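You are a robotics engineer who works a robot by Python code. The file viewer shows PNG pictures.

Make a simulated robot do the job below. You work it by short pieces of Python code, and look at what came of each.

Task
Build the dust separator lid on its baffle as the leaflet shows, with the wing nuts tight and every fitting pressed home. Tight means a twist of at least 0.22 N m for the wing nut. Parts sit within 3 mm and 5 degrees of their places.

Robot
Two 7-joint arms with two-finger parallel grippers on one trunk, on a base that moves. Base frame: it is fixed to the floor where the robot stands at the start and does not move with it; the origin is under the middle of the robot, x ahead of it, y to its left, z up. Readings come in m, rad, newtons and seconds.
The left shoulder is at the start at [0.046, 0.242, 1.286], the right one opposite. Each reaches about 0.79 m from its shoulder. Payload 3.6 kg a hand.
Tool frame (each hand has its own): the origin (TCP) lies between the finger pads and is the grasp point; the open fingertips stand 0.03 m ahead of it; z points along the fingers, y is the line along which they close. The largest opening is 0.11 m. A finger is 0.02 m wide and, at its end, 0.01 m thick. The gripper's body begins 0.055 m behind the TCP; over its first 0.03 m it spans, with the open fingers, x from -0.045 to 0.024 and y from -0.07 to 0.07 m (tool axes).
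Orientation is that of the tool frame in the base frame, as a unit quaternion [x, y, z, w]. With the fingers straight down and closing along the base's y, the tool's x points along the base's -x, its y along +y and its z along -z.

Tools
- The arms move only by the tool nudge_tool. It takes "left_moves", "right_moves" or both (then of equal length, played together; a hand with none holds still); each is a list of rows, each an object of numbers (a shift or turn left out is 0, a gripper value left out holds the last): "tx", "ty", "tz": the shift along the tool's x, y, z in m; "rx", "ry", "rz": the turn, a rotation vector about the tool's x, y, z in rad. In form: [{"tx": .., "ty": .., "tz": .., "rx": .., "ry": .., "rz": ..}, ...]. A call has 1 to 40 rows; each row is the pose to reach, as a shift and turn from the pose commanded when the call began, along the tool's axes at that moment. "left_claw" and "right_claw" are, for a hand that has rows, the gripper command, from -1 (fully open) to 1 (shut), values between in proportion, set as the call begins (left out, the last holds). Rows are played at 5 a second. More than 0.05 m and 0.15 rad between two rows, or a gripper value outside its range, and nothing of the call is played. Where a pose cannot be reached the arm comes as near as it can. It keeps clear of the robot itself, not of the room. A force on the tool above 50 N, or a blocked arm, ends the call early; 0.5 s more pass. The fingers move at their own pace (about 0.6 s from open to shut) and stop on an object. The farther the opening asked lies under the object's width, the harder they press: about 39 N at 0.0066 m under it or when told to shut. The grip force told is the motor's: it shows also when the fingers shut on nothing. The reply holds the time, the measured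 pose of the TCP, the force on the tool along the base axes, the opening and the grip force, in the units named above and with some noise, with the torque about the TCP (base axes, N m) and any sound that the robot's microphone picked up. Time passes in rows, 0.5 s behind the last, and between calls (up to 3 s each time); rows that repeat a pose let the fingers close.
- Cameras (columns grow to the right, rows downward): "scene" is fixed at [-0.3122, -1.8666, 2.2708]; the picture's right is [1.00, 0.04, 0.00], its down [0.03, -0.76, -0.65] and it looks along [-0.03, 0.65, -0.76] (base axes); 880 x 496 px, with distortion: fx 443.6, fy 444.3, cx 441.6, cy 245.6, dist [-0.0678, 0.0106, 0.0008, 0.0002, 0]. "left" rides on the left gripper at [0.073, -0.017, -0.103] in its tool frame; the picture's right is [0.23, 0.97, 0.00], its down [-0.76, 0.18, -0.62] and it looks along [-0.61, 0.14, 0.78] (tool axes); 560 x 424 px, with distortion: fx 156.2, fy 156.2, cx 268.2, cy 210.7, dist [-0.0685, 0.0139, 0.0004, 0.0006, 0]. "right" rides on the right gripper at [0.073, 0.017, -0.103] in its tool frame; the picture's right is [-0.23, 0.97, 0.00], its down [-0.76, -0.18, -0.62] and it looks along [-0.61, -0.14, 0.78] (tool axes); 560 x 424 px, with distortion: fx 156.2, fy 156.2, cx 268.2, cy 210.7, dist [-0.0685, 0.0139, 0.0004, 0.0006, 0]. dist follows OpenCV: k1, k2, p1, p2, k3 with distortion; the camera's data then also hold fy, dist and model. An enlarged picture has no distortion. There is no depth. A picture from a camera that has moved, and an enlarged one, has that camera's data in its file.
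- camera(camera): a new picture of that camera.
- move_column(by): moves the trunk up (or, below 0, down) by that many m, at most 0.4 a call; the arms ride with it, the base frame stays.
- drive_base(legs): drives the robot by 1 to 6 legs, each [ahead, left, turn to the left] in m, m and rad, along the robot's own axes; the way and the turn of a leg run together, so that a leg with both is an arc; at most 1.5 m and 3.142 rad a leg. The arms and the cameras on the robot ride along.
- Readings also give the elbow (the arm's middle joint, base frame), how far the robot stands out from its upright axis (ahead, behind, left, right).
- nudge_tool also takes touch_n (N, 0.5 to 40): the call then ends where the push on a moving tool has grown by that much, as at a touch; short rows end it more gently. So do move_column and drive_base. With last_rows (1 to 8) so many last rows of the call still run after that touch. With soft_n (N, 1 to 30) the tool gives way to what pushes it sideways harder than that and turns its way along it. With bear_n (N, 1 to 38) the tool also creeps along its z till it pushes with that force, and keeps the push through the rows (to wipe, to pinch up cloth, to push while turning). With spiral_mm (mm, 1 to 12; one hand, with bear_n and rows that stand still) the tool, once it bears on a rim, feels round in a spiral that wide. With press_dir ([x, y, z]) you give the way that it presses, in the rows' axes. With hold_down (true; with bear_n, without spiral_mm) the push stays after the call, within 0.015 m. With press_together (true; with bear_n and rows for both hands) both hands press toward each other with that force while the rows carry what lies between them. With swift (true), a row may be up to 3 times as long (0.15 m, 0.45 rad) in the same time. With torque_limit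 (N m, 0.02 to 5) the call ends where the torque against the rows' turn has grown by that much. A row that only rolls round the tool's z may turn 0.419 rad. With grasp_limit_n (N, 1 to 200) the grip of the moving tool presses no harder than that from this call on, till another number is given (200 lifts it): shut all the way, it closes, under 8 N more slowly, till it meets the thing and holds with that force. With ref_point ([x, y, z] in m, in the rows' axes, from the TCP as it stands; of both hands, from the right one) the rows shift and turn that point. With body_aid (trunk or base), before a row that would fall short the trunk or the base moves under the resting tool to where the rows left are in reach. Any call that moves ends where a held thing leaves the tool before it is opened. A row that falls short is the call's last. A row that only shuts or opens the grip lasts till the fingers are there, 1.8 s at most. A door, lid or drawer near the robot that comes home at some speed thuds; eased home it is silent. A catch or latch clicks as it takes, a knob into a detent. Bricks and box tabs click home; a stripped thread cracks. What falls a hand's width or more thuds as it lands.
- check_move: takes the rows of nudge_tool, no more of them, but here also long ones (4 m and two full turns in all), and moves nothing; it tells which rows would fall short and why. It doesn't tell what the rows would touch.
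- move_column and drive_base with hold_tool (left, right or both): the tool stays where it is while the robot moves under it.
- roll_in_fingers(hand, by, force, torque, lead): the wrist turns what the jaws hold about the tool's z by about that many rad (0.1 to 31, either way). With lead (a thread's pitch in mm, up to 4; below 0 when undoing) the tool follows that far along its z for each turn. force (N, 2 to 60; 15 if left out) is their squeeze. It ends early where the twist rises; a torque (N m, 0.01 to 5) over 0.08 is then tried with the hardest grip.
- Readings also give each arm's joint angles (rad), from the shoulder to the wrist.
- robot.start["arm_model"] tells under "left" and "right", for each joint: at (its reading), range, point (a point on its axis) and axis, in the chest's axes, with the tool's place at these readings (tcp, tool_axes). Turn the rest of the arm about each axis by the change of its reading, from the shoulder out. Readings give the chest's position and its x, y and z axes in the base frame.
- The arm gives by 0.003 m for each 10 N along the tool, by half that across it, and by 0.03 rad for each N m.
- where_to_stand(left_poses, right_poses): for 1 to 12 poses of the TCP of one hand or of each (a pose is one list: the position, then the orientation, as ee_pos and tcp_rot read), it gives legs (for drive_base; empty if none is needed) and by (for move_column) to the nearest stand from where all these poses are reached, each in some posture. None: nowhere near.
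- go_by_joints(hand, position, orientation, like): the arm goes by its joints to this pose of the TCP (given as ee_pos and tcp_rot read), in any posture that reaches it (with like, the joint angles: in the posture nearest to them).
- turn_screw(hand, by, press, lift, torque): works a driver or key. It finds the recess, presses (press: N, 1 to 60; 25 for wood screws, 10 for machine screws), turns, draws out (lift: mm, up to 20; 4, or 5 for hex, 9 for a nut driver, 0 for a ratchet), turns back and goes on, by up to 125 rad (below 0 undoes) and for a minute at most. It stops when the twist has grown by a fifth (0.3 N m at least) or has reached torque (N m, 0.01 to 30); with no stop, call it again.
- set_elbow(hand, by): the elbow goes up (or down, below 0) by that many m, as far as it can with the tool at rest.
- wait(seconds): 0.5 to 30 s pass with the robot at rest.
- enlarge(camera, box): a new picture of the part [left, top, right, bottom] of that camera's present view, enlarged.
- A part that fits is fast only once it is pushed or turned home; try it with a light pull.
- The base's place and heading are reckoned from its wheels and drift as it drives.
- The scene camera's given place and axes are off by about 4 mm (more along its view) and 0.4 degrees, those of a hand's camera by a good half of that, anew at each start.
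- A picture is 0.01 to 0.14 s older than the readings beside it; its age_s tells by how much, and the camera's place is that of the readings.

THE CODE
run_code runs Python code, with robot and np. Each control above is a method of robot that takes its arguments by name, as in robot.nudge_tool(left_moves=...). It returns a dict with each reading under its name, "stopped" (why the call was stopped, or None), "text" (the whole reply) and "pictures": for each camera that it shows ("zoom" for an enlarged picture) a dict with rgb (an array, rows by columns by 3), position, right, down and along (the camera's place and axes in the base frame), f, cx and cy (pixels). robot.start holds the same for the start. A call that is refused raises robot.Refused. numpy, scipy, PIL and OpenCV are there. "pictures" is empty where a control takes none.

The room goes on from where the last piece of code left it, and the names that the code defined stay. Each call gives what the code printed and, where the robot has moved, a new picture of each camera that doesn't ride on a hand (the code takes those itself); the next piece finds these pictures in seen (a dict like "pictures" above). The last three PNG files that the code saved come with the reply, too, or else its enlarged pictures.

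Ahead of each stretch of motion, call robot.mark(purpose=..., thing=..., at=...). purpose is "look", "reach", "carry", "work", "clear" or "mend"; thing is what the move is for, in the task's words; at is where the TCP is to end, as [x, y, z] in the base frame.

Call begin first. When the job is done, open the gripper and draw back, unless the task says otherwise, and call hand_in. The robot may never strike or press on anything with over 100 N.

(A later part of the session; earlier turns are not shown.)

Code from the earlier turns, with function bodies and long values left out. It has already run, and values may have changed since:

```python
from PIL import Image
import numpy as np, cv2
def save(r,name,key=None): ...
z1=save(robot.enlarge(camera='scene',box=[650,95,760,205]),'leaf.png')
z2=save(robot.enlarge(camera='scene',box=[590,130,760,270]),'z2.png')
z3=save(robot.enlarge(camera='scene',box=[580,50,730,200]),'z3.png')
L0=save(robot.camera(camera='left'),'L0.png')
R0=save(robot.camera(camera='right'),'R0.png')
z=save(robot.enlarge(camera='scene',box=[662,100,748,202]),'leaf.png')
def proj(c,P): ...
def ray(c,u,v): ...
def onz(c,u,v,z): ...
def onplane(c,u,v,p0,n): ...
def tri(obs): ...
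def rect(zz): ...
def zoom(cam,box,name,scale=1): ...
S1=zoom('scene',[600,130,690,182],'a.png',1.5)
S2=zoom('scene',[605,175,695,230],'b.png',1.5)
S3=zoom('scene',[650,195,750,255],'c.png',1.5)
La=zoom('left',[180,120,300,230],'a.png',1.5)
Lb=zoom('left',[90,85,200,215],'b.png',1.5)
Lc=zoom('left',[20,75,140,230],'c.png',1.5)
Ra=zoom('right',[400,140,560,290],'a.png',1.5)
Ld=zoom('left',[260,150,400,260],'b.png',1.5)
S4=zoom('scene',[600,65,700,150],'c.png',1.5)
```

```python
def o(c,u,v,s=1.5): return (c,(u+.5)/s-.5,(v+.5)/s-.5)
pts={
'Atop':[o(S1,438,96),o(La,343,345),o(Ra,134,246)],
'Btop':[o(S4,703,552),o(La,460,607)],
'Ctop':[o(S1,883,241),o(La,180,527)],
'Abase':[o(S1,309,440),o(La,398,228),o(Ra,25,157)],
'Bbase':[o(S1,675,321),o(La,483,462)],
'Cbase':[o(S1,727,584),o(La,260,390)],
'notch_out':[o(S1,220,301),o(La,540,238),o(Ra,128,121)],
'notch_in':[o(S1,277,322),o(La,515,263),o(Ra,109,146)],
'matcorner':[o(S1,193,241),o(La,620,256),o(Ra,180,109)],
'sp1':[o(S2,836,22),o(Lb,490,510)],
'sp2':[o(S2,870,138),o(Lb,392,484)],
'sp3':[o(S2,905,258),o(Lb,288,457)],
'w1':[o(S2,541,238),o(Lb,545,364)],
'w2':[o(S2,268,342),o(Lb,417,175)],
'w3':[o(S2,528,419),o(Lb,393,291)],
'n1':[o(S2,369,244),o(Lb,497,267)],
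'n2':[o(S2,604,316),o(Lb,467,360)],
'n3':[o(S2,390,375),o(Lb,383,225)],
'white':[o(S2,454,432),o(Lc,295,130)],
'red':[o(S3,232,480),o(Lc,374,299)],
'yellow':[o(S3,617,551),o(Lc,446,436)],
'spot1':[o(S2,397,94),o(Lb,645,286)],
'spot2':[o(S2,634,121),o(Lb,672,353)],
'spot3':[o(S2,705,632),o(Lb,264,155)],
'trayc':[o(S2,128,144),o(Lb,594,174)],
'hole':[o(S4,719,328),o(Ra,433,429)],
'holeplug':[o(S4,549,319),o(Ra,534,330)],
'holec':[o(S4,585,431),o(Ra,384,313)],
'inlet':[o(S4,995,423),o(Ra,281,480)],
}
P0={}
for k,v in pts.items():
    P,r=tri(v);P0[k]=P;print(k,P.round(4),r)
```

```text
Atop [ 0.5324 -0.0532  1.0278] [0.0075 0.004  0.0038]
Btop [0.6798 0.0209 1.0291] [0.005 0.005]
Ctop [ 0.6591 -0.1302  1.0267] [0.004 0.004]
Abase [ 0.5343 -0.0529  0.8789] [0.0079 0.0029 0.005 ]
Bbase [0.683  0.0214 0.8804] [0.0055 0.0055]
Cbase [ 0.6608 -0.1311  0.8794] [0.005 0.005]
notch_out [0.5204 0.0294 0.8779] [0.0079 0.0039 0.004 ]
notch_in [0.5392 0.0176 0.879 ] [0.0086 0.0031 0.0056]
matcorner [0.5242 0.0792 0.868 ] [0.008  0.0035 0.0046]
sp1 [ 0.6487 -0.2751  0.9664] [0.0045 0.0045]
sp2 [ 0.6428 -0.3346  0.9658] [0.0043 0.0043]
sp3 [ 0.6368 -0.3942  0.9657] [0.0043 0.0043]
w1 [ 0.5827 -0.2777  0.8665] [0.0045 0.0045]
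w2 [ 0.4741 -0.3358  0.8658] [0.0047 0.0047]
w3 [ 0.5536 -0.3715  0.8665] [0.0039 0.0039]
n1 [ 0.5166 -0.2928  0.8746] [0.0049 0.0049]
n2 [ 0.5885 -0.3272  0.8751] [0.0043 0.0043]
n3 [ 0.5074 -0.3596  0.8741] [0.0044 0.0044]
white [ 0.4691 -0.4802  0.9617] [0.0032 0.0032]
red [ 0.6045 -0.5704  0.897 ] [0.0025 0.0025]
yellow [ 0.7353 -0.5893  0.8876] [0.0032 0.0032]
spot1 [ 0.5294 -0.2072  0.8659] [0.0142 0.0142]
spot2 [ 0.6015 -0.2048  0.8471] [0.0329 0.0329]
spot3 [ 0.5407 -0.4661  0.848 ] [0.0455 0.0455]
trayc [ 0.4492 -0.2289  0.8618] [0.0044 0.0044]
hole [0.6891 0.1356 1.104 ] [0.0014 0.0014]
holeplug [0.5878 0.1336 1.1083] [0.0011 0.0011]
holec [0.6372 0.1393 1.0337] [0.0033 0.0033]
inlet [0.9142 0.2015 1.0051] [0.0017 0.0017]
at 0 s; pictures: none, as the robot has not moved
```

```python
from scipy.spatial.transform import Rotation as Rot, Slerp
from scipy.optimize import least_squares
for c in (S1,S2,S3,S4,z,z1,z2,z3): c['name']='scene'
for c in (La,Lb,Lc,Ld,L0): c['name']='left'
for c in (Ra,R0): c['name']='right'
CAL={k:np.zeros(6) for k in ('scene','left','right')}
def corr(c,x=None):
    x=CAL[c['name']] if x is None else x
    Rm=np.stack([c['right'],c['down'],c['along']],1)
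    U,_,Vt=np.linalg.svd(Rm);Rm=U@Vt
    R2=Rm@Rot.from_rotvec(x[3:]).as_matrix()
    d=dict(c);d['position']=c['position']+Rm@x[:3];d['right'],d['down'],d['along']=R2.T
    return d
SIG={'scene':np.array([.004,.004,.008,.007,.007,.007]),'left':np.array([.0023]*3+[.004]*3),'right':np.array([.0023]*3+[.004]*3)}
def BA(pts):
    keys=list(pts);X0=np.array([tri([(corr(c),u,v) for c,u,v in pts[k]])[0] for k in keys])
    names=list(CAL)
    def f(x):
        cal={n:x[6*i:6*i+6] for i,n in enumerate(names)};X=x[18:].reshape(-1,3);r=[];cache={}
        for k,P in zip(keys,X):
            for c,u,v in pts[k]:
                if id(c) not in cache: cache[id(c)]=corr(c,cal[c['name']])
                r+=list((proj(cache[id(c)],P)[0]-[u,v])/1.2)
        for n in names: r+=list(cal[n]/SIG[n])
        return np.array(r)
    s=least_squares(f,np.r_[np.concatenate([CAL[n] for n in names]),X0.ravel()],loss='soft_l1',x_scale=1e-3)
    for i,n in enumerate(names): CAL[n]=s.x[6*i:6*i+6]
    return dict(zip(keys,s.x[18:].reshape(-1,3)))
for k in ('spot1','spot2','spot3'): pts.pop(k,None)
P1=BA(pts)
print(CAL)
for k in pts: print(k,P1[k].round(4),tri([(corr(c),u,v) for c,u,v in pts[k]])[1])
qd=[0,1,0,0]
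print(robot.where_to_stand(right_poses=[[0.64,-0.39,0.95]+qd,[0.68,0.02,1.14]+qd,[0.53,-0.05,1.14]+qd,[0.47,-0.33,0.89]+qd]))
print(robot.where_to_stand(right_poses=[[0.87,-0.47,0.92]+qd,[0.84,-0.58,0.92]+qd]))
print(robot.where_to_stand(left_poses=[[0.914,0.2,1.0]+qd]))
```

```text
{'scene': array([ 6.06581470e-05, -3.12956841e-04,  7.38620498e-04,  2.24254878e-03,
        4.05262532e-03,  4.18341176e-03]), 'left': array([ 0.00026692,  0.00030983,  0.00029023, -0.00053699,  0.00083091,
       -0.00182711]), 'right': array([-5.58028681e-04, -1.86537101e-04, -1.64115090e-04,  5.93226027e-04,
        4.09461602e-05, -2.41412223e-04])}
Atop [ 0.5377 -0.0525  1.0269] [0.0001 0.0005 0.0004]
Btop [0.6898 0.0225 1.0269] [0. 0.]
Ctop [ 0.6675 -0.1306  1.0262] [0.0006 0.0006]
Abase [ 0.5386 -0.0527  0.8785] [0.0004 0.0004 0.0007]
Bbase [0.6913 0.0223 0.8792] [0. 0.]
Cbase [ 0.6679 -0.1313  0.8792] [0.0001 0.0001]
notch_out [0.5247 0.0296 0.8786] [0.0003 0.0004 0.0006]
notch_in [0.5435 0.0181 0.8783] [0.0008 0.0004 0.0012]
matcorner [0.5284 0.0793 0.8692] [0.0007 0.0004 0.001 ]
sp1 [ 0.6553 -0.2762  0.9664] [0.0002 0.0002]
sp2 [ 0.6491 -0.3358  0.966 ] [0.0002 0.0002]
sp3 [ 0.6426 -0.3955  0.966 ] [0.0004 0.0004]
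w1 [ 0.5886 -0.2783  0.8674] [0. 0.]
w2 [ 0.4792 -0.3358  0.8674] [0.0005 0.0005]
w3 [ 0.5592 -0.3721  0.8677] [0.0002 0.0002]
n1 [ 0.5219 -0.2931  0.8759] [0.0004 0.0004]
n2 [ 0.5943 -0.3279  0.8759] [0. 0.]
n3 [ 0.5127 -0.3599  0.8755] [0.0001 0.0001]
white [ 0.4744 -0.4808  0.9633] [0.0005 0.0005]
red [ 0.6103 -0.5716  0.8981] [0.0008 0.0008]
yellow [ 0.7412 -0.591   0.8876] [0.0002 0.0002]
trayc [ 0.4547 -0.229   0.8643] [0.0003 0.0003]
hole [0.7195 0.1687 1.0862] [0.0002 0.0002]
holeplug [0.6232 0.1821 1.0818] [0.0002 0.0002]
holec [0.6691 0.1787 1.009 ] [0.0003 0.0003]
inlet [0.9442 0.2266 0.9899] [0.0003 0.0003]
{'stopped': None, 'text': 'legs: [[0.15, 0.075, 0.0], [0.0, 0.0, 0.262]]\nby: 0.0', 'legs': [[0.15, 0.075, 0.0], [0.0, 0.0, 0.262]], 'by': 0.0, 'pictures': {}}
{'stopped': None, 'text': 'legs: [[0.225, -0.15, 0.0], [0.0, 0.0, 0.524]]\nby: -0.2', 'legs': [[0.225, -0.15, 0.0], [0.0, 0.0, 0.524]], 'by': -0.2, 'pictures': {}}
{'stopped': None, 'text': 'legs: [[0.225, 0.075, 0.0], [0.0, 0.0, -0.524]]\nby: -0.2', 'legs': [[0.225, 0.075, 0.0], [0.0, 0.0, -0.524]], 'by': -0.2, 'pictures': {}}
at 0 s; pictures: scene
```

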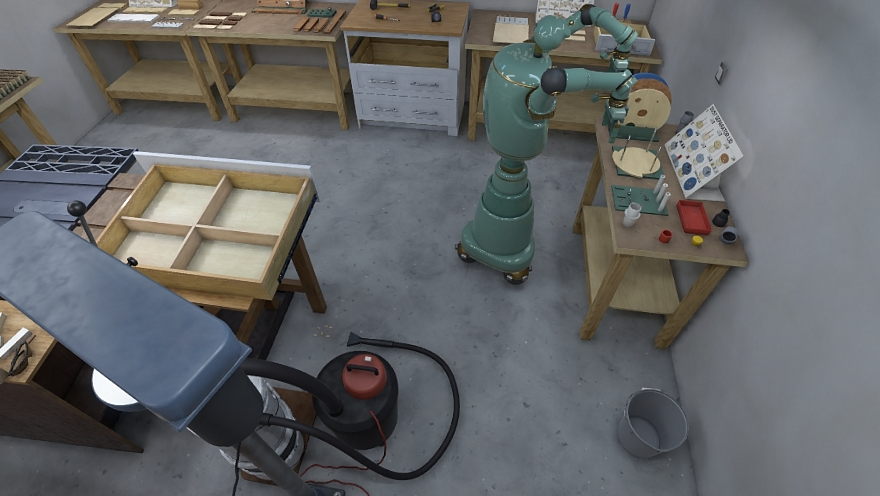

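```python
pts.update({
'holeA':[o(Ld,273,300),o(Ra,441,206)],
'holec':[o(S4,585,431),o(Ra,384,313),o(Ld,208,432)],
'holeplug':[o(S4,549,319),o(Ra,534,330),o(Ld,264,466)],
'benchFL':[o(S4,184,468),o(Ld,534,134)],
'rack00':[o(Ld,230,128),o(Ra,287,96)],
'rack01':[o(Ld,459,211),o(Ra,508,73)],
'rack10':[o(Ld,91,408),o(S4,724,656)],
'wall0':[o(Ld,241,222),o(Ra,356,157)],
'wall1':[o(Ld,121,440),o(Ra,232,334)],
})
pts.pop('inlet',None)
P1=BA(pts)
print(CAL)
for k in ['Atop','Btop','Ctop','hole','holeA','holec','holeplug','benchFL','rack00','rack01','rack10','wall0','wall1']: print(k,P1[k].round(4),tri([(corr(c),u,v) for c,u,v in pts[k]])[1])
zb=0.858
print('bench',onz(corr(z2),218,420,zb),onz(corr(z2),703,468,zb))
for n,(u,v) in dict(reducer=(885,340),elbow=(985,548),ybase=(590,598),redbase=(190,555)).items(): print(n,onz(*o(corr(S3),u,v),zb))
print('inlet',onz(*o(corr(S4),915,590),zb))
B1=zoom('scene',[440,150,620,350],'a.png',1.5)
B2=zoom('right',[220,0,420,170],'b.png',1.5)
B3=zoom('left',[190,0,370,170],'c.png',1.5)
for c,n in ((B1,'scene'),(B2,'right'),(B3,'left')): c['name']=n
```

```text
{'scene': array([ 0.00029458, -0.00020507,  0.00044522,  0.00217879,  0.00386209,
        0.00422435]), 'left': array([ 0.00021912,  0.00038114,  0.00022476, -0.00073175,  0.00063604,
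       -0.00096441]), 'right': array([-0.00049669, -0.00033738, -0.00016913,  0.00037147, -0.00019062,
       -0.00079625])}
Atop [ 0.5376 -0.0525  1.0267] [0.0002 0.0007 0.0005]
Btop [0.6898 0.0223 1.0268] [0.0002 0.0002]
Ctop [ 0.6674 -0.1308  1.0261] [0.0005 0.0005]
hole [0.7198 0.1693 1.0855] [0.0002 0.0002]
holeA [0.5804 0.1896 0.9905] [0.0003 0.0003]
holec [0.6702 0.1803 1.0078] [0.0006 0.0001 0.0005]
holeplug [0.6238 0.1839 1.0802] [0.0005 0.0005 0.0009]
benchFL [0.4983 0.3654 0.8591] [0.0004 0.0004]
rack00 [0.5384 0.1691 0.8632] [0.0004 0.0004]
rack01 [0.5593 0.3445 0.8628] [0. 0.]
rack10 [0.7941 0.1417 0.871 ] [0.0022 0.0022]
wall0 [0.5656 0.1751 0.9337] [0.0005 0.0005]
wall1 [0.7606 0.155  0.9317] [0.0012 0.0012]
bench [ 0.38417881 -0.62861135  0.858     ] [ 0.9461006  -0.68531258  0.858     ]
reducer [ 0.89882349 -0.45524292  0.858     ]
elbow [ 0.89467356 -0.55822773  0.858     ]
ybase [ 0.74609408 -0.58690896  0.858     ]
redbase [ 0.61129316 -0.57110791  0.858     ]
inlet [0.95263845 0.2392223  0.858     ]
at 0 s; pictures: a.png, b.png, c.png
```

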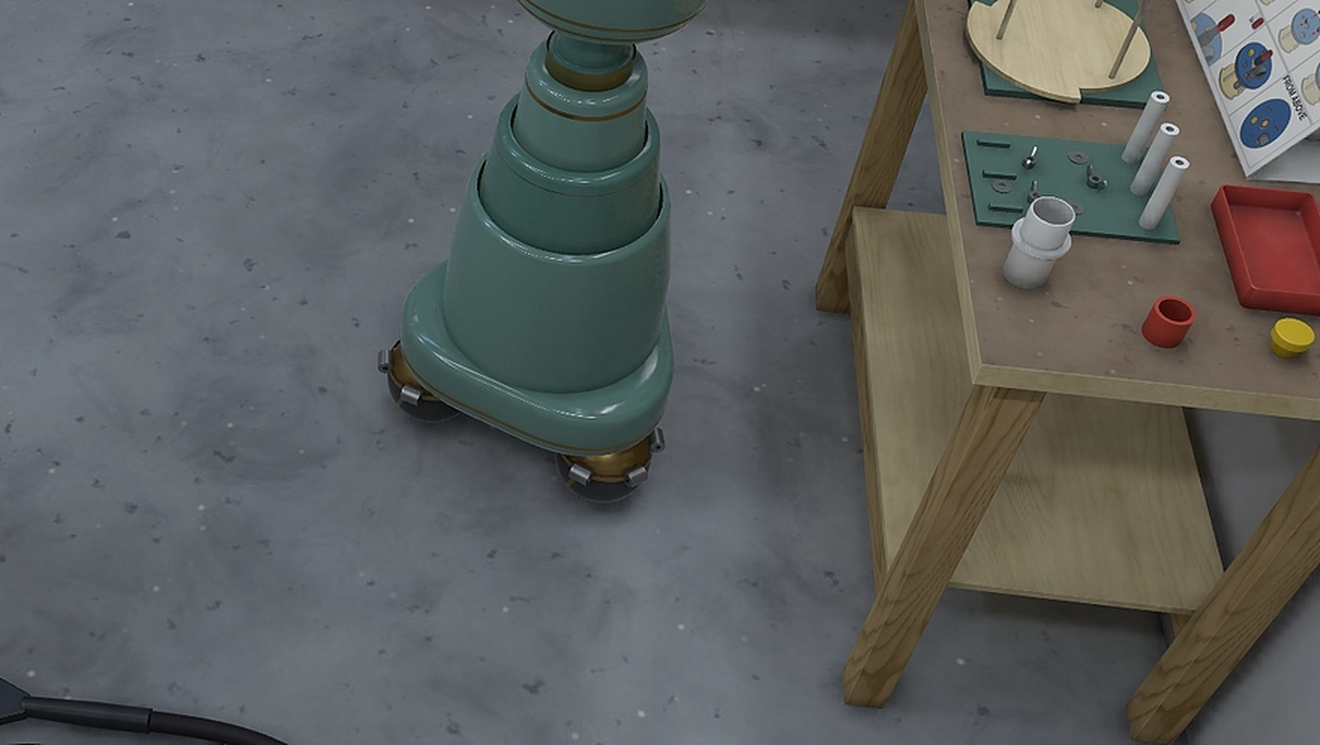

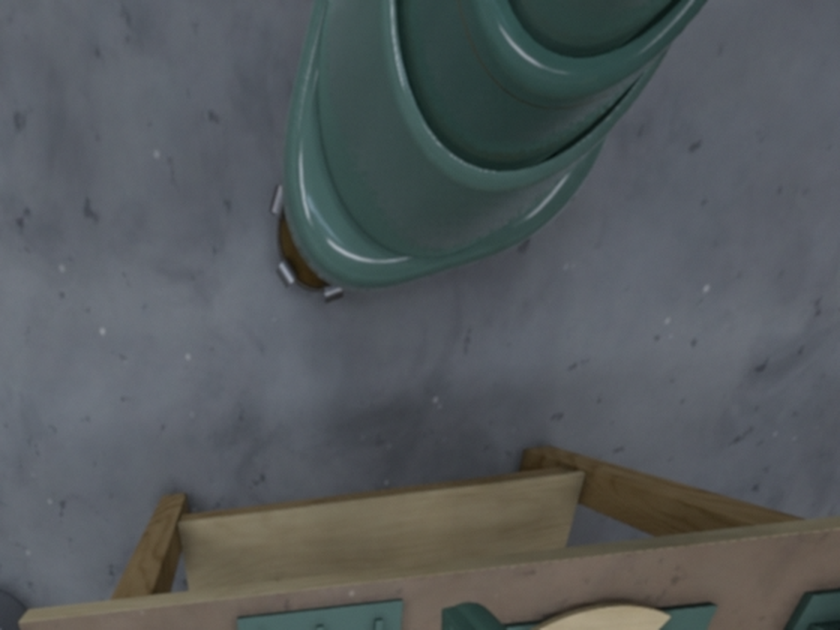

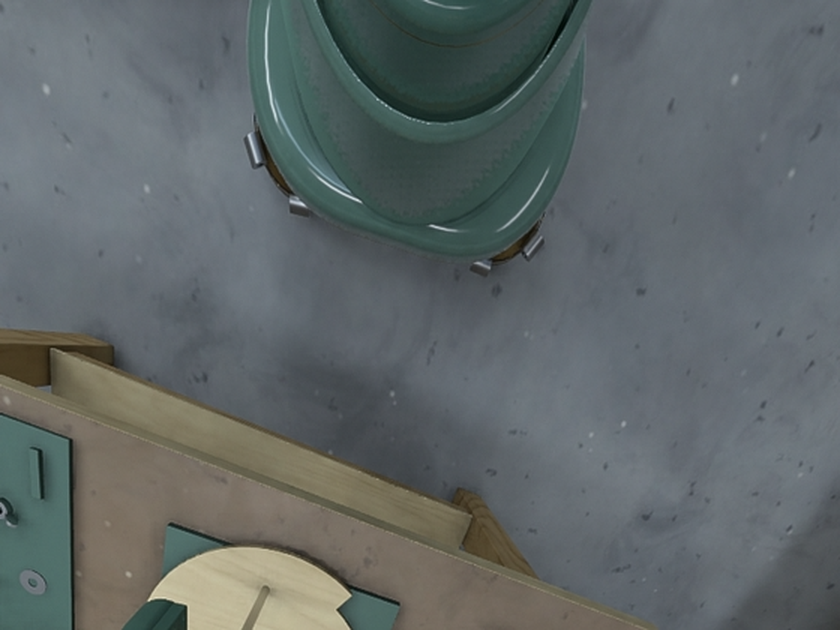

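```python
AM=robot.start['arm_model']
def rotm(a,t):
    a=np.asarray(a,float);a=a/np.linalg.norm(a);K=np.array([[0,-a[2],a[1]],[a[2],0,-a[0]],[-a[1],a[0],0]])
    return np.eye(3)+np.sin(t)*K+(1-np.cos(t))*K@K
def fk(h,q):
    m=AM[h];R=np.eye(3);t=np.zeros(3);ps=[];ax=[]
    for i in range(7):
        p=np.array(m['point'][i]);a=np.array(m['axis'][i]);ps.append(R@p+t);ax.append(R@a)
        Ri=rotm(a,q[i]-m['at'][i]);t=t+R@(p-Ri@p);R=R@Ri
    return R@np.array(m['tcp'])+t,R@np.array(m['tool_axes']).T,np.array(ps),np.array(ax)
def chest(st): return np.array(st['chest position']),np.array(st['chest axes']).T
C0=chest(robot.start)
for h in ('left','right'):
    p,R,_,_=fk(h,robot.start[h+'_joint angles']);print(C0[0]+C0[1]@p,(C0[1]@R).round(3))
def ik(h,C,P,R,q0,it=80):
    q=np.array(q0,float);rg=np.array(AM[h]['range']);Pc=C[1].T@(np.array(P)-C[0]);Rc=C[1].T@R
    mid=rg.mean(1);hw=(rg[:,1]-rg[:,0])/2
    for k in range(it):
        p,Rr,ps,ax=fk(h,q);e=np.r_[Pc-p,0.3*Rot.from_matrix(Rc@Rr.T).as_rotvec()]
        J=np.r_[np.cross(ax,p-ps).T,0.3*ax.T];Ji=J.T@np.linalg.inv(J@J.T+1e-4*np.eye(6))
        g=-((q-mid)/hw)**5*0.15
        dq=Ji@e+((np.eye(7)-Ji@J)@g if k<it-10 else 0);n=np.abs(dq).max()
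        q=np.clip(q+dq*min(1,0.25/max(n,1e-9)),rg[:,0]+.02,rg[:,1]-.02)
        if np.linalg.norm(e)<2e-4 and n<3e-3:break
    p,Rr,ps,ax=fk(h,q)
    return q,np.linalg.norm(Pc-p)+0.3*np.linalg.norm(Rot.from_matrix(Rc@Rr.T).as_rotvec()),C[0]+C[1]@ps[3]
def Rz(a): return rotm([0,0,1],a)
RD=np.diag([-1.,1,-1])
def down(yaw,tilt=0): return Rz(yaw)@rotm([0,1,0],-tilt)@RD
def stand(x,y,th,dz=0): return np.array([x,y,dz])+Rz(th)@C0[0],Rz(th)@C0[1]
def track(h,C,poses,q0,n=8,pr=True):
    q=np.array(q0);p,R,_,_=fk(h,q);p=C[0]+C[1]@p;R=C[1]@R;res=[]
    for P,Rr in poses:
        sl=Slerp([0,1],Rot.from_matrix([R,Rr]));worst=0
        for s in np.linspace(0,1,n+1)[1:]:
            q,e,el=ik(h,C,p+(np.array(P)-p)*s,sl(s).as_matrix(),q,40);worst=max(worst,e)
        p,R=np.array(P),Rr;res.append((worst,e))
        if pr: print(np.round(P,3),'err %.3f/%.3f'%(worst,e),q.round(2),el.round(2))
    return q,res
D=np.pi/180
bu=Rz(-6.5*D)@np.array([1.,0,0]);bv=Rz(-6.5*D)@np.array([0,1.,0]);ez=np.array([0,0,1.])
def rackR(th):
    r=np.cos(th)*bu+np.sin(th)*ez;zt=-r;yt=bv;return np.stack([np.cross(yt,zt),yt,zt],1),r
def flatR(ph):
    r=np.array([np.cos(ph),np.sin(ph),0]);zt=-r;yt=-ez;return np.stack([np.cross(yt,zt),yt,zt],1),r
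cen=np.array([0.629,-0.047,0])
for st in [(0.15,0.05,10*D),(0.13,0.05,0)]:
    C=stand(*st);print(st)
    track('right',C,[([0.655,-0.276,1.02],down(0)),([0.655,-0.276,.966],down(0)),([0.69,0.022,1.14],down(0.4)),([0.69,0.022,.98],down(0.4)),([0.643,-0.395,.966],down(0)),([0.538,-0.052,1.14],down(0.2)),([0.479,-0.336,.9],down(1.4)),([0.589,-0.278,.9],down(0)),([0.559,-0.372,.9],down(0))],robot.start['right_joint angles'])
    Rr,r=rackR(135*D);dc=np.array([0.671,0.185,1.008]);Rf,rf=flatR(127*D)
    track('left',C,[(dc+r*0.2,Rr),(dc+r*0.12,Rr),(dc+r*0.12+[0,0,0.09],Rr),(cen+rf*0.12+[0,0,1.12],Rf),(cen+rf*0.12+[0,0,0.985],Rf),(cen+rf*0.19+[0,0,0.985],Rf)],robot.start['left_joint angles'])
```

```text
[0.41028052 0.02758581 1.27861578] [[-1.    -0.001  0.002]
 [-0.001  1.    -0.   ]
 [-0.002 -0.    -1.   ]]
[ 0.29770932 -0.36975563  1.2812637 ] [[-1.    -0.002 -0.001]
 [-0.002  1.     0.002]
 [ 0.001  0.002 -1.   ]]
(0.15, 0.05, 0.17453292519943295)
[ 0.655 -0.276  1.02 ] err 0.000/0.000 [-0.9   2.17  0.46  1.72  2.16 -1.12  0.95] [ 0.45 -0.4   1.37]
[ 0.655 -0.276  0.966] err 0.000/0.000 [-1.05  2.24  0.43  1.66  2.11 -0.93  0.89] [ 0.47 -0.38  1.35]
[0.69  0.022 1.14 ] err 0.146/0.146 [-1.13  2.55  1.22  1.44  2.4  -1.67  1.23] [ 0.52 -0.29  1.38]
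[0.69  0.022 0.98 ] err 0.255/0.255 [-1.13  2.55  0.89  1.46  2.18 -1.13  1.07] [ 0.52 -0.29  1.37]
[ 0.643 -0.395  0.966] err 0.175/0.000 [-0.95  2.02  0.32  1.51  2.19 -1.    0.55] [ 0.42 -0.43  1.34]
[ 0.538 -0.052  1.14 ] err 0.000/0.000 [-0.8   2.49  0.92  2.18  2.32 -1.34  1.62] [ 0.48 -0.31  1.44]
[ 0.479 -0.336  0.9  ] err 0.000/0.000 [-0.33  1.62 -0.37  2.11  1.43 -1.05 -0.26] [ 0.32 -0.48  1.28]
[ 0.589 -0.278  0.9  ] err 0.000/0.000 [ 0.41  1.12 -0.67  1.82  1.59 -1.69  1.2 ] [ 0.36 -0.44  1.15]
[ 0.559 -0.372  0.9  ] err 0.000/0.000 [ 0.2   1.4  -0.63  1.78  1.65 -1.34  0.9 ] [ 0.32 -0.48  1.22]
[0.53  0.201 1.149] err 0.000/0.000 [ 1.68  0.65 -1.62  2.46  1.36 -1.82  2.13] [0.39 0.51 1.29]
[0.587 0.195 1.093] err 0.000/0.000 [ 1.34  0.6  -1.47  2.23  1.11 -1.76  1.87] [0.38 0.49 1.21]
[0.587 0.195 1.183] err 0.000/0.000 [ 1.56  0.59 -1.37  2.24  1.44 -1.87  1.91] [0.4  0.49 1.27]
[0.557 0.049 1.12 ] err 0.000/0.000 [ 0.45  0.35 -0.87  2.11  0.75 -0.53  1.68] [0.26 0.4  1.01]
[0.557 0.049 0.985] err 0.000/0.000 [ 0.48  0.43 -1.16  1.76  0.74  0.04  1.35] [0.26 0.42 1.02]
[0.515 0.105 0.985] err 0.000/0.000 [ 0.42  0.65 -1.17  1.92  0.74  0.13  1.33] [0.22 0.48 1.04]
(0.13, 0.05, 0)
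[ 0.655 -0.276  1.02 ] err 0.006/0.006 [-1.13  2.47  0.68  1.42  2.33 -1.17  0.82] [ 0.42 -0.37  1.36]
[ 0.655 -0.276  0.966] err 0.064/0.064 [-1.13  2.55  0.53  1.37  2.39 -0.96  0.69] [ 0.43 -0.36  1.36]
[0.69  0.022 1.14 ] err 0.333/0.333 [-1.13  2.55  1.26  1.28  2.42 -1.66  1.12] [ 0.43 -0.34  1.38]
[0.69  0.022 0.98 ] err 0.415/0.415 [-1.13  2.55  0.98  1.35  2.2  -1.18  1.  ] [ 0.44 -0.35  1.37]
[ 0.643 -0.395  0.966] err 0.343/0.055 [-1.13  2.41  0.44  1.23  2.51 -0.99  0.36] [ 0.41 -0.39  1.35]
[ 0.538 -0.052  1.14 ] err 0.057/0.057 [-1.09  2.55  1.22  1.93  2.33 -1.57  1.59] [ 0.43 -0.35  1.39]
[ 0.479 -0.336  0.9  ] err 0.015/0.000 [-1.09  2.23  0.23  1.94  1.6  -0.63 -0.32] [ 0.37 -0.44  1.34]
[ 0.589 -0.278  0.9  ] err 0.085/0.085 [-1.13  2.55  0.37  1.59  2.15 -0.64  0.8 ] [ 0.43 -0.36  1.36]
[ 0.559 -0.372  0.9  ] err 0.077/0.044 [-1.13  2.35  0.28  1.57  2.17 -0.64  0.55] [ 0.4  -0.41  1.34]
[0.53  0.201 1.149] err 0.032/0.032 [ 1.66  0.85 -1.6   2.49  1.39 -1.9   2.2 ] [0.4  0.51 1.29]
[0.587 0.195 1.093] err 0.016/0.000 [ 1.3   0.8  -1.42  2.32  1.12 -1.8   1.94] [0.4  0.49 1.21]
[0.587 0.195 1.183] err 0.000/0.000 [ 1.57  0.79 -1.37  2.33  1.47 -1.91  1.98] [0.41 0.49 1.27]
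[0.557 0.049 1.12 ] err 0.000/0.000 [ 0.31  0.42 -0.67  2.19  0.73 -0.56  1.68] [0.27 0.4  1.01]
[0.557 0.049 0.985] err 0.000/0.000 [ 0.31  0.51 -0.93  1.83  0.71  0.02  1.34] [0.26 0.42 1.01]
[0.515 0.105 0.985] err 0.000/0.000 [ 0.19  0.72 -0.91  1.98  0.72  0.12  1.32] [0.22 0.48 1.04]
at 0 s; pictures: none, as the robot has not moved
```

```python
ST=dict(robot.start)
def upd(r):
    for k,v in r.items():
        if k not in('pictures',): ST[k]=v
    return r
def pose(h): return np.array(ST[h+'_ee_pos']),Rot.from_quat(ST[h+'_tcp_rot']).as_matrix()
def show(r,h=None):
    print('stopped:',r.get('stopped'))
    print('\n'.join(l for l in r['text'].split('\n') if (h is None or not l.startswith('left' if h=='right' else 'right')) and not l.startswith(('stands','chest','trunk'))))
def zoom(cam,box,name=None,scale=1.5):
    p=robot.enlarge(camera=cam,box=[int(round(b)) for b in box])['pictures']['zoom'];p['name']=cam
    if name:
        im=Image.fromarray(p['rgb']);im.resize((int(im.width*scale),int(im.height*scale)),Image.LANCZOS).save(name)
    return p
def cam(h,name=None,scale=1.5):
    r=robot.camera(camera=h);p=r['pictures'][h];p['name']=h
    if name:
        im=Image.fromarray(p['rgb']);im.resize((int(im.width*scale),int(im.height*scale)),Image.LANCZOS).save(name)
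    return p
robot.mark(purpose='reach',thing='spacer',at=[0.51,-0.26,1.28])
r=upd(robot.drive_base(legs=[[0.155,0.035,0.175]]))
print(r['text'])
L1=cam('left','a.png');R1=cam('right','b.png')
print(robot.camera(camera='left').keys())
```

```text
time_s: 2.5
left_ee_pos: [0.5521, 0.1494, 1.2777]
left_tcp_rot: [-0.089, 0.996, 0.0, 0.0]
left_wrist_force: [-0.4, -0.2, -0.4]
left_moment: [0.02, -0.05, -0.02]
left_width: 0.1104
left_finger_force: 0.2
left_joint angles: [2.231, 0.272, -1.73, 1.602, 2.749, -1.908, 1.899]
left_elbow: [0.4049, 0.3964, 1.4546]
right_ee_pos: [0.5131, -0.2622, 1.281]
right_tcp_rot: [-0.089, 0.996, 0.0, 0.0]
right_wrist_force: [0.4, -0.4, 0.1]
right_moment: [-0.03, 0.0, 0.02]
right_width: 0.1101
right_finger_force: 0.0
right_joint angles: [0.29, 2.388, -0.021, 2.149, 2.861, -1.609, 0.855]
right_elbow: [0.2581, -0.3961, 1.5134]
trunk travel left (down, up): [-0.401, 0.362]
robot x, y, heading: [0.1564, 0.0497, 0.175]
stands out: [0.465, 0.301, 0.36, 0.532]
chest position: [0.1799, 0.0522, 1.2876]
chest axes: [[0.9819, 0.1754, -0.0721], [-0.1758, 0.9844, 0.0005], [0.0711, 0.0122, 0.9974]]
dict_keys(['stopped', 'text', 'taken', 'pictures'])
at 2 s; pictures: scene, a.png, b.png
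```

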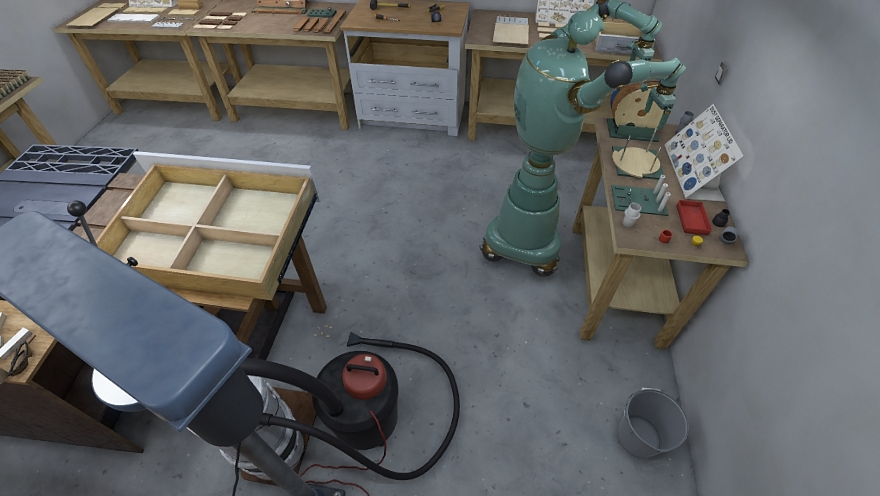

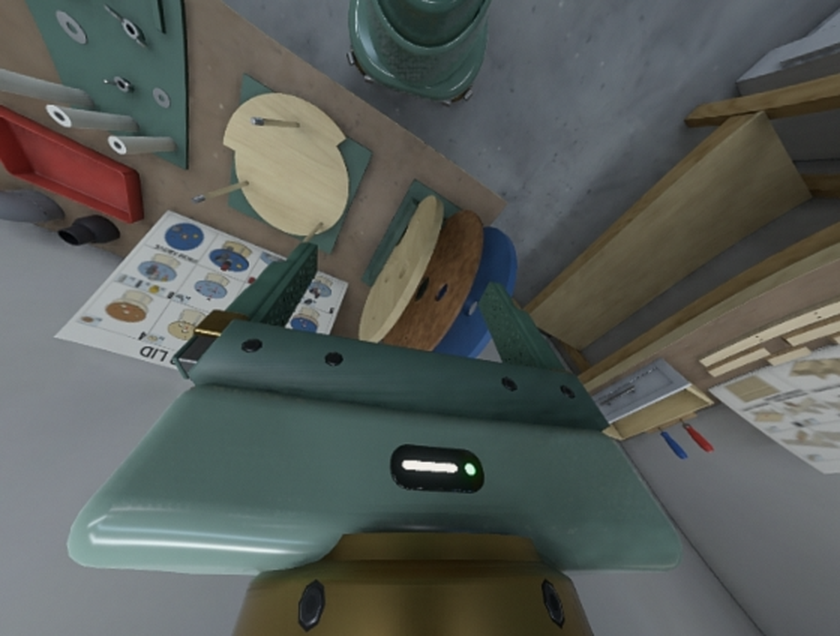

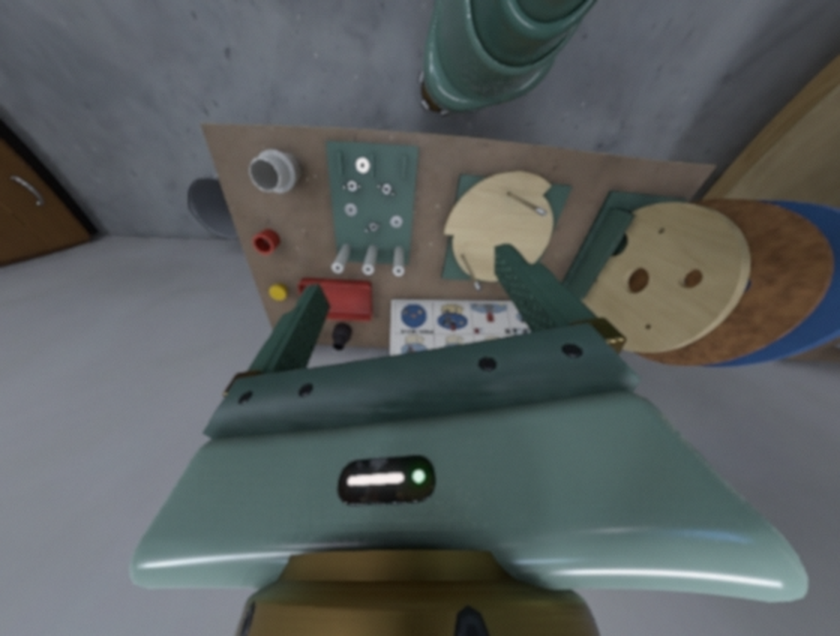

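```python
from scipy.ndimage import map_coordinates,gaussian_filter
STAND=[1]
SOFF={0:np.zeros(3)}   # earlier stands -> present frame (dx,dy,dyaw about WC)
WC=np.array([0.6,-0.1,0])
for k in pts:
    for c,u,v in pts[k]: c['stand']=0
for c in (S1,S2,S3,S4,z2,La,Lb,Lc,Ld,Ra,B1): c['stand']=0
def corr(c,x=None,so=None):
    x=CAL[c['name']] if x is None else x
    Rm=np.stack([c['right'],c['down'],c['along']],1)
    U,_,Vt=np.linalg.svd(Rm);Rm=U@Vt
    R2=Rm@Rot.from_rotvec(x[3:]).as_matrix();p=c['position']+Rm@x[:3]
    s=c.get('stand',STAND[0])
    if c['name']!='scene' and s in SOFF:
        t=SOFF[s] if so is None else so[s];p=WC+Rz(t[2])@(p-WC)+[t[0],t[1],0];R2=Rz(t[2])@R2
    d=dict(c);d['position']=p;d['right'],d['down'],d['along']=R2.T
    return d
_zoom=zoom
def zoom(camn,box,name=None,scale=1.5):
    p=_zoom(camn,box,name,scale);p['stand']=STAND[0];p['t']=ST['time_s'];return p
_cam=cam
def cam(h,name=None,scale=1.5):
    p=_cam(h,name,scale);p['stand']=STAND[0];p['t']=ST['time_s'];return p
def view(h,P,half=0.04,name=None,scale=1.5,base=None,minw=None):
    c=corr(base if base is not None else cam(h));P=np.array(P,float)
    uv=proj(c,P+half*np.array([[1,0,0],[-1,0,0],[0,1,0],[0,-1,0],[0,0,1],[0,0,-1]]));m=proj(c,P)[0]
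    Hh,Ww=c['rgb'].shape[:2]
    w=max(np.abs(uv-m)[:,0].max(),np.abs(uv-m)[:,1].max()*Ww/Hh,minw or Ww/16);hh=w*Hh/Ww
    return zoom(h,[max(0,m[0]-w),max(0,m[1]-hh),min(Ww,m[0]+w),min(Hh,m[1]+hh)],name,scale)
def basis(n):
    n=np.array(n,float);n/=np.linalg.norm(n);a=np.array([1.,0,0]) if abs(n[0])<.9 else np.array([0,1.,0])
    e1=a-n*(a@n);e1/=np.linalg.norm(e1);return e1,np.cross(n,e1),n
def samp(c,P,sig=0.7):
    if '_g' not in c: c['_g']=np.stack([gaussian_filter(c['rgb'][...,i].astype(float),sig) for i in range(3)],-1)
    sh=P.shape[:-1];uv=proj(c,P.reshape(-1,3))
    return np.stack([map_coordinates(c['_g'][...,i],[uv[:,1],uv[:,0]],order=1,mode='nearest') for i in range(3)],-1).reshape(*sh,3)
def fitc(pic,P,r,n=(0,0,1),search=0.004,sign=0,arc=(0,360),fixr=False,band=0.0012):
    c=corr(pic);e1,e2,n=basis(n);P=np.array(P,float)
    a=np.radians(np.linspace(arc[0],arc[1],72,endpoint=False));dirs=np.cos(a)[:,None]*e1+np.sin(a)[:,None]*e2
    def grad(Q,dl=0.0003):
        d=samp(c,Q+dl*dirs)-samp(c,Q-dl*dirs)
        return np.linalg.norm(d,axis=-1) if sign==0 else np.maximum(0,sign*d.sum(-1))
    g=np.arange(-search,search+1e-9,max(search/14,0.0002));G=np.array(np.meshgrid(g,g)).reshape(2,-1).T
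    off=G[:,:1]*e1+G[:,1:]*e2;best=(-1,)
    for rr in ([r] if fixr else r+np.array([-.0008,-.0004,0,.0004,.0008])):
        s=np.sqrt(grad(P+off[:,None]+rr*dirs)).mean(1)
        if s.max()>best[0]:best=(s.max(),P+off[s.argmax()],rr)
    _,P,rr=best
    for it in range(2):
        t=np.linspace(-band,band,49);gr=grad(P+(rr+t)[:,None,None]*dirs,0.0002);w=gr.max(0);tt=t[gr.argmax(0)]
        E=(rr+tt)[:,None]*np.c_[np.cos(a),np.sin(a)];w=np.sqrt(np.minimum(w,np.median(w))/max(np.median(w),1e-6))
        s=least_squares(lambda x:w*(np.linalg.norm(E-x[:2],axis=1)-(r if fixr else x[2])),[0,0,rr],loss='cauchy',f_scale=0.00015,x_scale=1e-3)
        P=P+s.x[0]*e1+s.x[1]*e2;rr=r if fixr else s.x[2]
    uv=proj(c,P)[0];ring=proj(c,P+rr*dirs)
    return dict(P=P,r=rr,ob=(pic,uv[0],uv[1]),ring=ring,res=np.median(np.abs(s.fun)))
def tile(f,label='',S=260,mag=1.8):
    pic,u,v=f['ob'];w=max(np.abs(f['ring']-[u,v]).max()*mag,14);k=S/(2*w)
    M=np.float32([[k,0,S/2-k*u],[0,k,S/2-k*v]]);im=cv2.warpAffine(pic['rgb'],M,(S,S),flags=cv2.INTER_CUBIC)
    for p in f['ring'][::3]: cv2.circle(im,(int(round(S/2+k*(p[0]-u))),int(round(S/2+k*(p[1]-v)))),1,(255,0,0),-1)
    cv2.drawMarker(im,(S//2,S//2),(0,255,0),cv2.MARKER_CROSS,8);cv2.putText(im,label,(3,14),0,.5,(255,255,0),1);return im
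def mont(ts,name,nc=5):
    ts=list(ts)
    while len(ts)%nc and len(ts)>nc: ts.append(np.zeros_like(ts[0]))
    Image.fromarray(np.vstack([np.hstack(ts[i:i+nc]) for i in range(0,len(ts),nc)])).save(name)
RAD=dict(sp1=.011,sp2=.011,sp3=.011,w1=.012,w2=.012,w3=.012,Atop=.0035,Btop=.0035,Ctop=.0035)
F={}
ts=[]
for h in ('left','right','scene'):
    b=cam(h)
    for k in RAD:
        if h!='scene' and k=='Btop': continue
        if h=='left' and k=='w2': continue
        if h=='scene' and k=='w3': continue
        p=view(h,P1[k],0.02,base=b);f=fitc(p,P1[k],RAD[k],search=0.006);F[h,k]=f;ts.append(tile(f,h+' '+k,S=220))
        print(h,k,((f['P']-P1[k])*1000).round(1),round(f['r']*1000,2),round(f['res']*1000,2))
mont(ts,'a.png',6)
```

```text
left sp1 [-2.7 -1.2  0. ] 10.5 0.04
left sp2 [-2.9 -1.6  0. ] 10.52 0.03
left sp3 [-3.  -1.7  0. ] 10.51 0.03
left w1 [-2.3 -2.2  0. ] 12.01 0.02
left w3 [-3.2 -1.4  0. ] 12.0 0.04
left Atop [-1.6 -2.4  0. ] 2.96 0.03
left Ctop [-5.5  2.2  0. ] 4.03 0.3
right sp1 [ 0.1 -1.4  0. ] 10.64 0.05
right sp2 [-0.4 -1.8  0. ] 10.64 0.05
right sp3 [-0.6 -2.1  0. ] 10.65 0.06
right w1 [-0.2 -1.7  0. ] 12.07 0.05
right w2 [-0.9 -1.3  0. ] 12.18 0.05
right w3 [-1.3 -1.6  0. ] 12.09 0.05
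right Atop [-3.2 -5.   0. ] 2.57 0.16
right Ctop [-4.1 -3.6  0. ] 2.31 0.2
scene sp1 [-0.2 -0.3  0. ] 10.58 0.11
scene sp2 [-0.1 -0.1  0. ] 10.55 0.09
scene sp3 [-0.1 -0.2  0. ] 10.49 0.09
scene w1 [0.1 0.2 0. ] 11.91 0.11
scene w2 [-0.2  0.   0. ] 11.92 0.12
scene Atop [-2.1 -4.7  0. ] 1.39 0.12
scene Btop [-2.5 -2.4  0. ] 2.53 0.25
scene Ctop [-2.2 -2.2  0. ] 1.61 0.23
at 2 s; pictures: a.png
```

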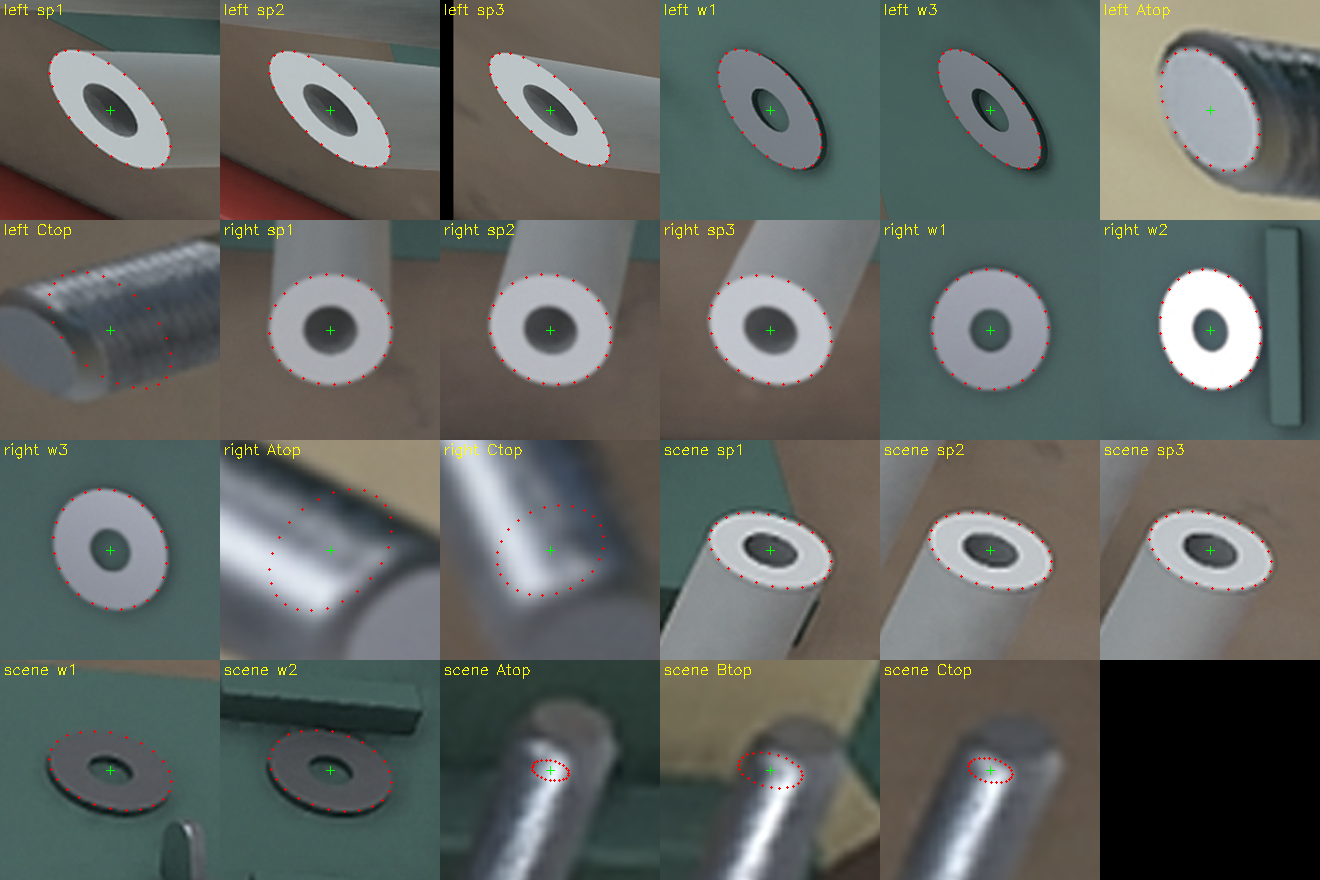

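```python
def pick(f,x,y,S=220,mag=1.8):
    pic,u,v=f['ob'];w=max(np.abs(f['ring']-[u,v]).max()*mag,14);k=S/(2*w)
    return pic,u+(x-S/2)/k,v+(y-S/2)/k
def refit(f,x,y,r,zz,S=220,**kw):
    pic,u,v=pick(f,x,y,S);return fitc(pic,onz(corr(pic),u,v,zz),r,**kw)
ts=[]
for key,(x,y) in {('left','Ctop'):(20,132),('right','Atop'):(200,195),('right','Ctop'):(155,205),('scene','Atop'):(128,62),('scene','Btop'):(133,77),('scene','Ctop'):(135,75)}.items():
    F[key]=refit(F[key],x,y,0.003,1.027,search=0.0005,fixr=True,band=0.0005);ts.append(tile(F[key],str(key),220))
OBS={}
for (h,k),f in F.items(): OBS.setdefault(k,[]).append(f['ob'])
for k in ('sp1','sp2','sp3','w1','w2','w3'):
    f=fitc(Lb,P1[k],0.0105 if k[0]=='s' else .012,search=0.002);OBS[k].append(f['ob']);ts.append(tile(f,'L0 '+k,220))
for k in ('Atop','Btop','Ctop'):
    f=fitc(La,onz(corr(La),*[t for t in pts[k] if t[0] is La][0][1:],1.027),0.003,search=0.001,fixr=True,band=.0005);OBS[k].append(f['ob']);ts.append(tile(f,'L0 '+k,220))
mont(ts,'a.png',6)
for k in ('Abase','Bbase','Cbase','notch_out','notch_in','matcorner','n1','n2','n3','white','red','yellow','trayc','holeA','holec','holeplug','hole','benchFL','rack00','rack01','wall0','wall1'): OBS[k]=list(pts[k])
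COARSE=set(id(c) for c in (S1,S2,S3,S4,La,Ld,Ra,Lc))
def BA(obs,extra=None,pr=True):
    keys=[k for k in obs if len(obs[k])>=2];X0=np.array([tri([(corr(c),u,v) for c,u,v in obs[k]])[0] for k in keys])
    names=list(CAL);sts=list(SOFF)
    pics={}
    for i,k in enumerate(keys):
        for c,u,v in obs[k]: pics.setdefault(id(c),[c,[],[]]);pics[id(c)][1].append(i);pics[id(c)][2].append([u,v])
    n0=18+3*len(sts)
    def f(x):
        cal={n:x[6*i:6*i+6] for i,n in enumerate(names)};so={s:x[18+3*i:21+3*i] for i,s in enumerate(sts)};X=x[n0:].reshape(-1,3);r=[]
        for c,ix,uv in pics.values():
            cc=corr(c,cal[c['name']],so);d=(X[ix]-cc['position'])@cc['along']
            sg=np.hypot(1.2 if id(c) in COARSE else 0.4,c['f']*(0.00025+0.0006*d*(c['name']!='scene'))/d)
            r.append(((proj(cc,X[ix])-uv)/sg[:,None]).ravel())
        for n in names: r.append(cal[n]/SIG[n])
        for s in sts: r.append(so[s]/[.005,.005,.01])
        if extra: r.append(np.array(extra(dict(zip(keys,X)),cal)))
        return np.concatenate(r)
    s=least_squares(f,np.r_[np.concatenate([CAL[n] for n in names]),np.concatenate([SOFF[s] for s in sts]),X0.ravel()],loss='soft_l1',x_scale=1e-3,max_nfev=30)
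    for i,n in enumerate(names): CAL[n]=s.x[6*i:6*i+6]
    for i,t in enumerate(sts): SOFF[t]=s.x[18+3*i:21+3*i]
    out=dict(zip(keys,s.x[n0:].reshape(-1,3)))
    if pr:
        for n in names: print(n,(CAL[n]*1000).round(1))
        print({k:(v*1000).round(1) for k,v in SOFF.items()})
    return out
def lev(X,cal):
    return [(X[a][2]-X[b][2])/0.0002 for a,b in (('sp1','sp2'),('sp2','sp3'),('w1','w2'),('w2','w3'),('Atop','Btop'),('Btop','Ctop'))]
PP=BA(OBS,lev)
for k in ('sp1','sp2','sp3','w1','w2','w3','Atop','Btop','Ctop','Abase','Bbase','Cbase'): print(k,PP[k].round(4),tri([(corr(c),u,v) for c,u,v in OBS[k]])[1]*1000)
print([robot.camera(camera='right')['pictures']['right']['position'] for i in range(3)])
```

```text
scene [-0.3 -1.   1.5  1.9  4.4  4.4]
left [-0.1  1.7  0.6  0.6  1.4 -3.6]
right [-1.  -1.4 -0.3 -2.2  0.8 -1.2]
{0: array([-1.2, -1.7, -4.6])}
sp1 [ 0.6547 -0.2778  0.9671] [0.2 0.1 0.1 0.1]
sp2 [ 0.6483 -0.3376  0.9671] [0.1 0.1 0.  0.2]
sp3 [ 0.6418 -0.3974  0.9671] [0.1 0.2 0.1 0.1]
w1 [ 0.588  -0.2803  0.8689] [0.  0.1 0.2 0.2]
w2 [ 0.4785 -0.3374  0.8689] [0.2 0.2 0.3]
w3 [ 0.558  -0.3738  0.8689] [0.1 0.1 0.1]
Atop [ 0.5374 -0.0544  1.029 ] [0.3 0.2 0.2 0.3]
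Btop [0.6903 0.0212 1.0289] [0.3 0.3]
Ctop [ 0.6664 -0.1327  1.0289] [1.1 1.2 0.8 2.5]
Abase [ 0.5383 -0.0542  0.8791] [0.2 0.2 0.4]
Bbase [0.6908 0.0203 0.8801] [0.1 0.1]
Cbase [ 0.6673 -0.1331  0.8802] [0.1 0.1]
[array([ 0.4377, -0.2589,  1.3838]), array([ 0.4377, -0.2589,  1.3838]), array([ 0.4377, -0.2589,  1.3838])]
at 2 s; pictures: a.png
```

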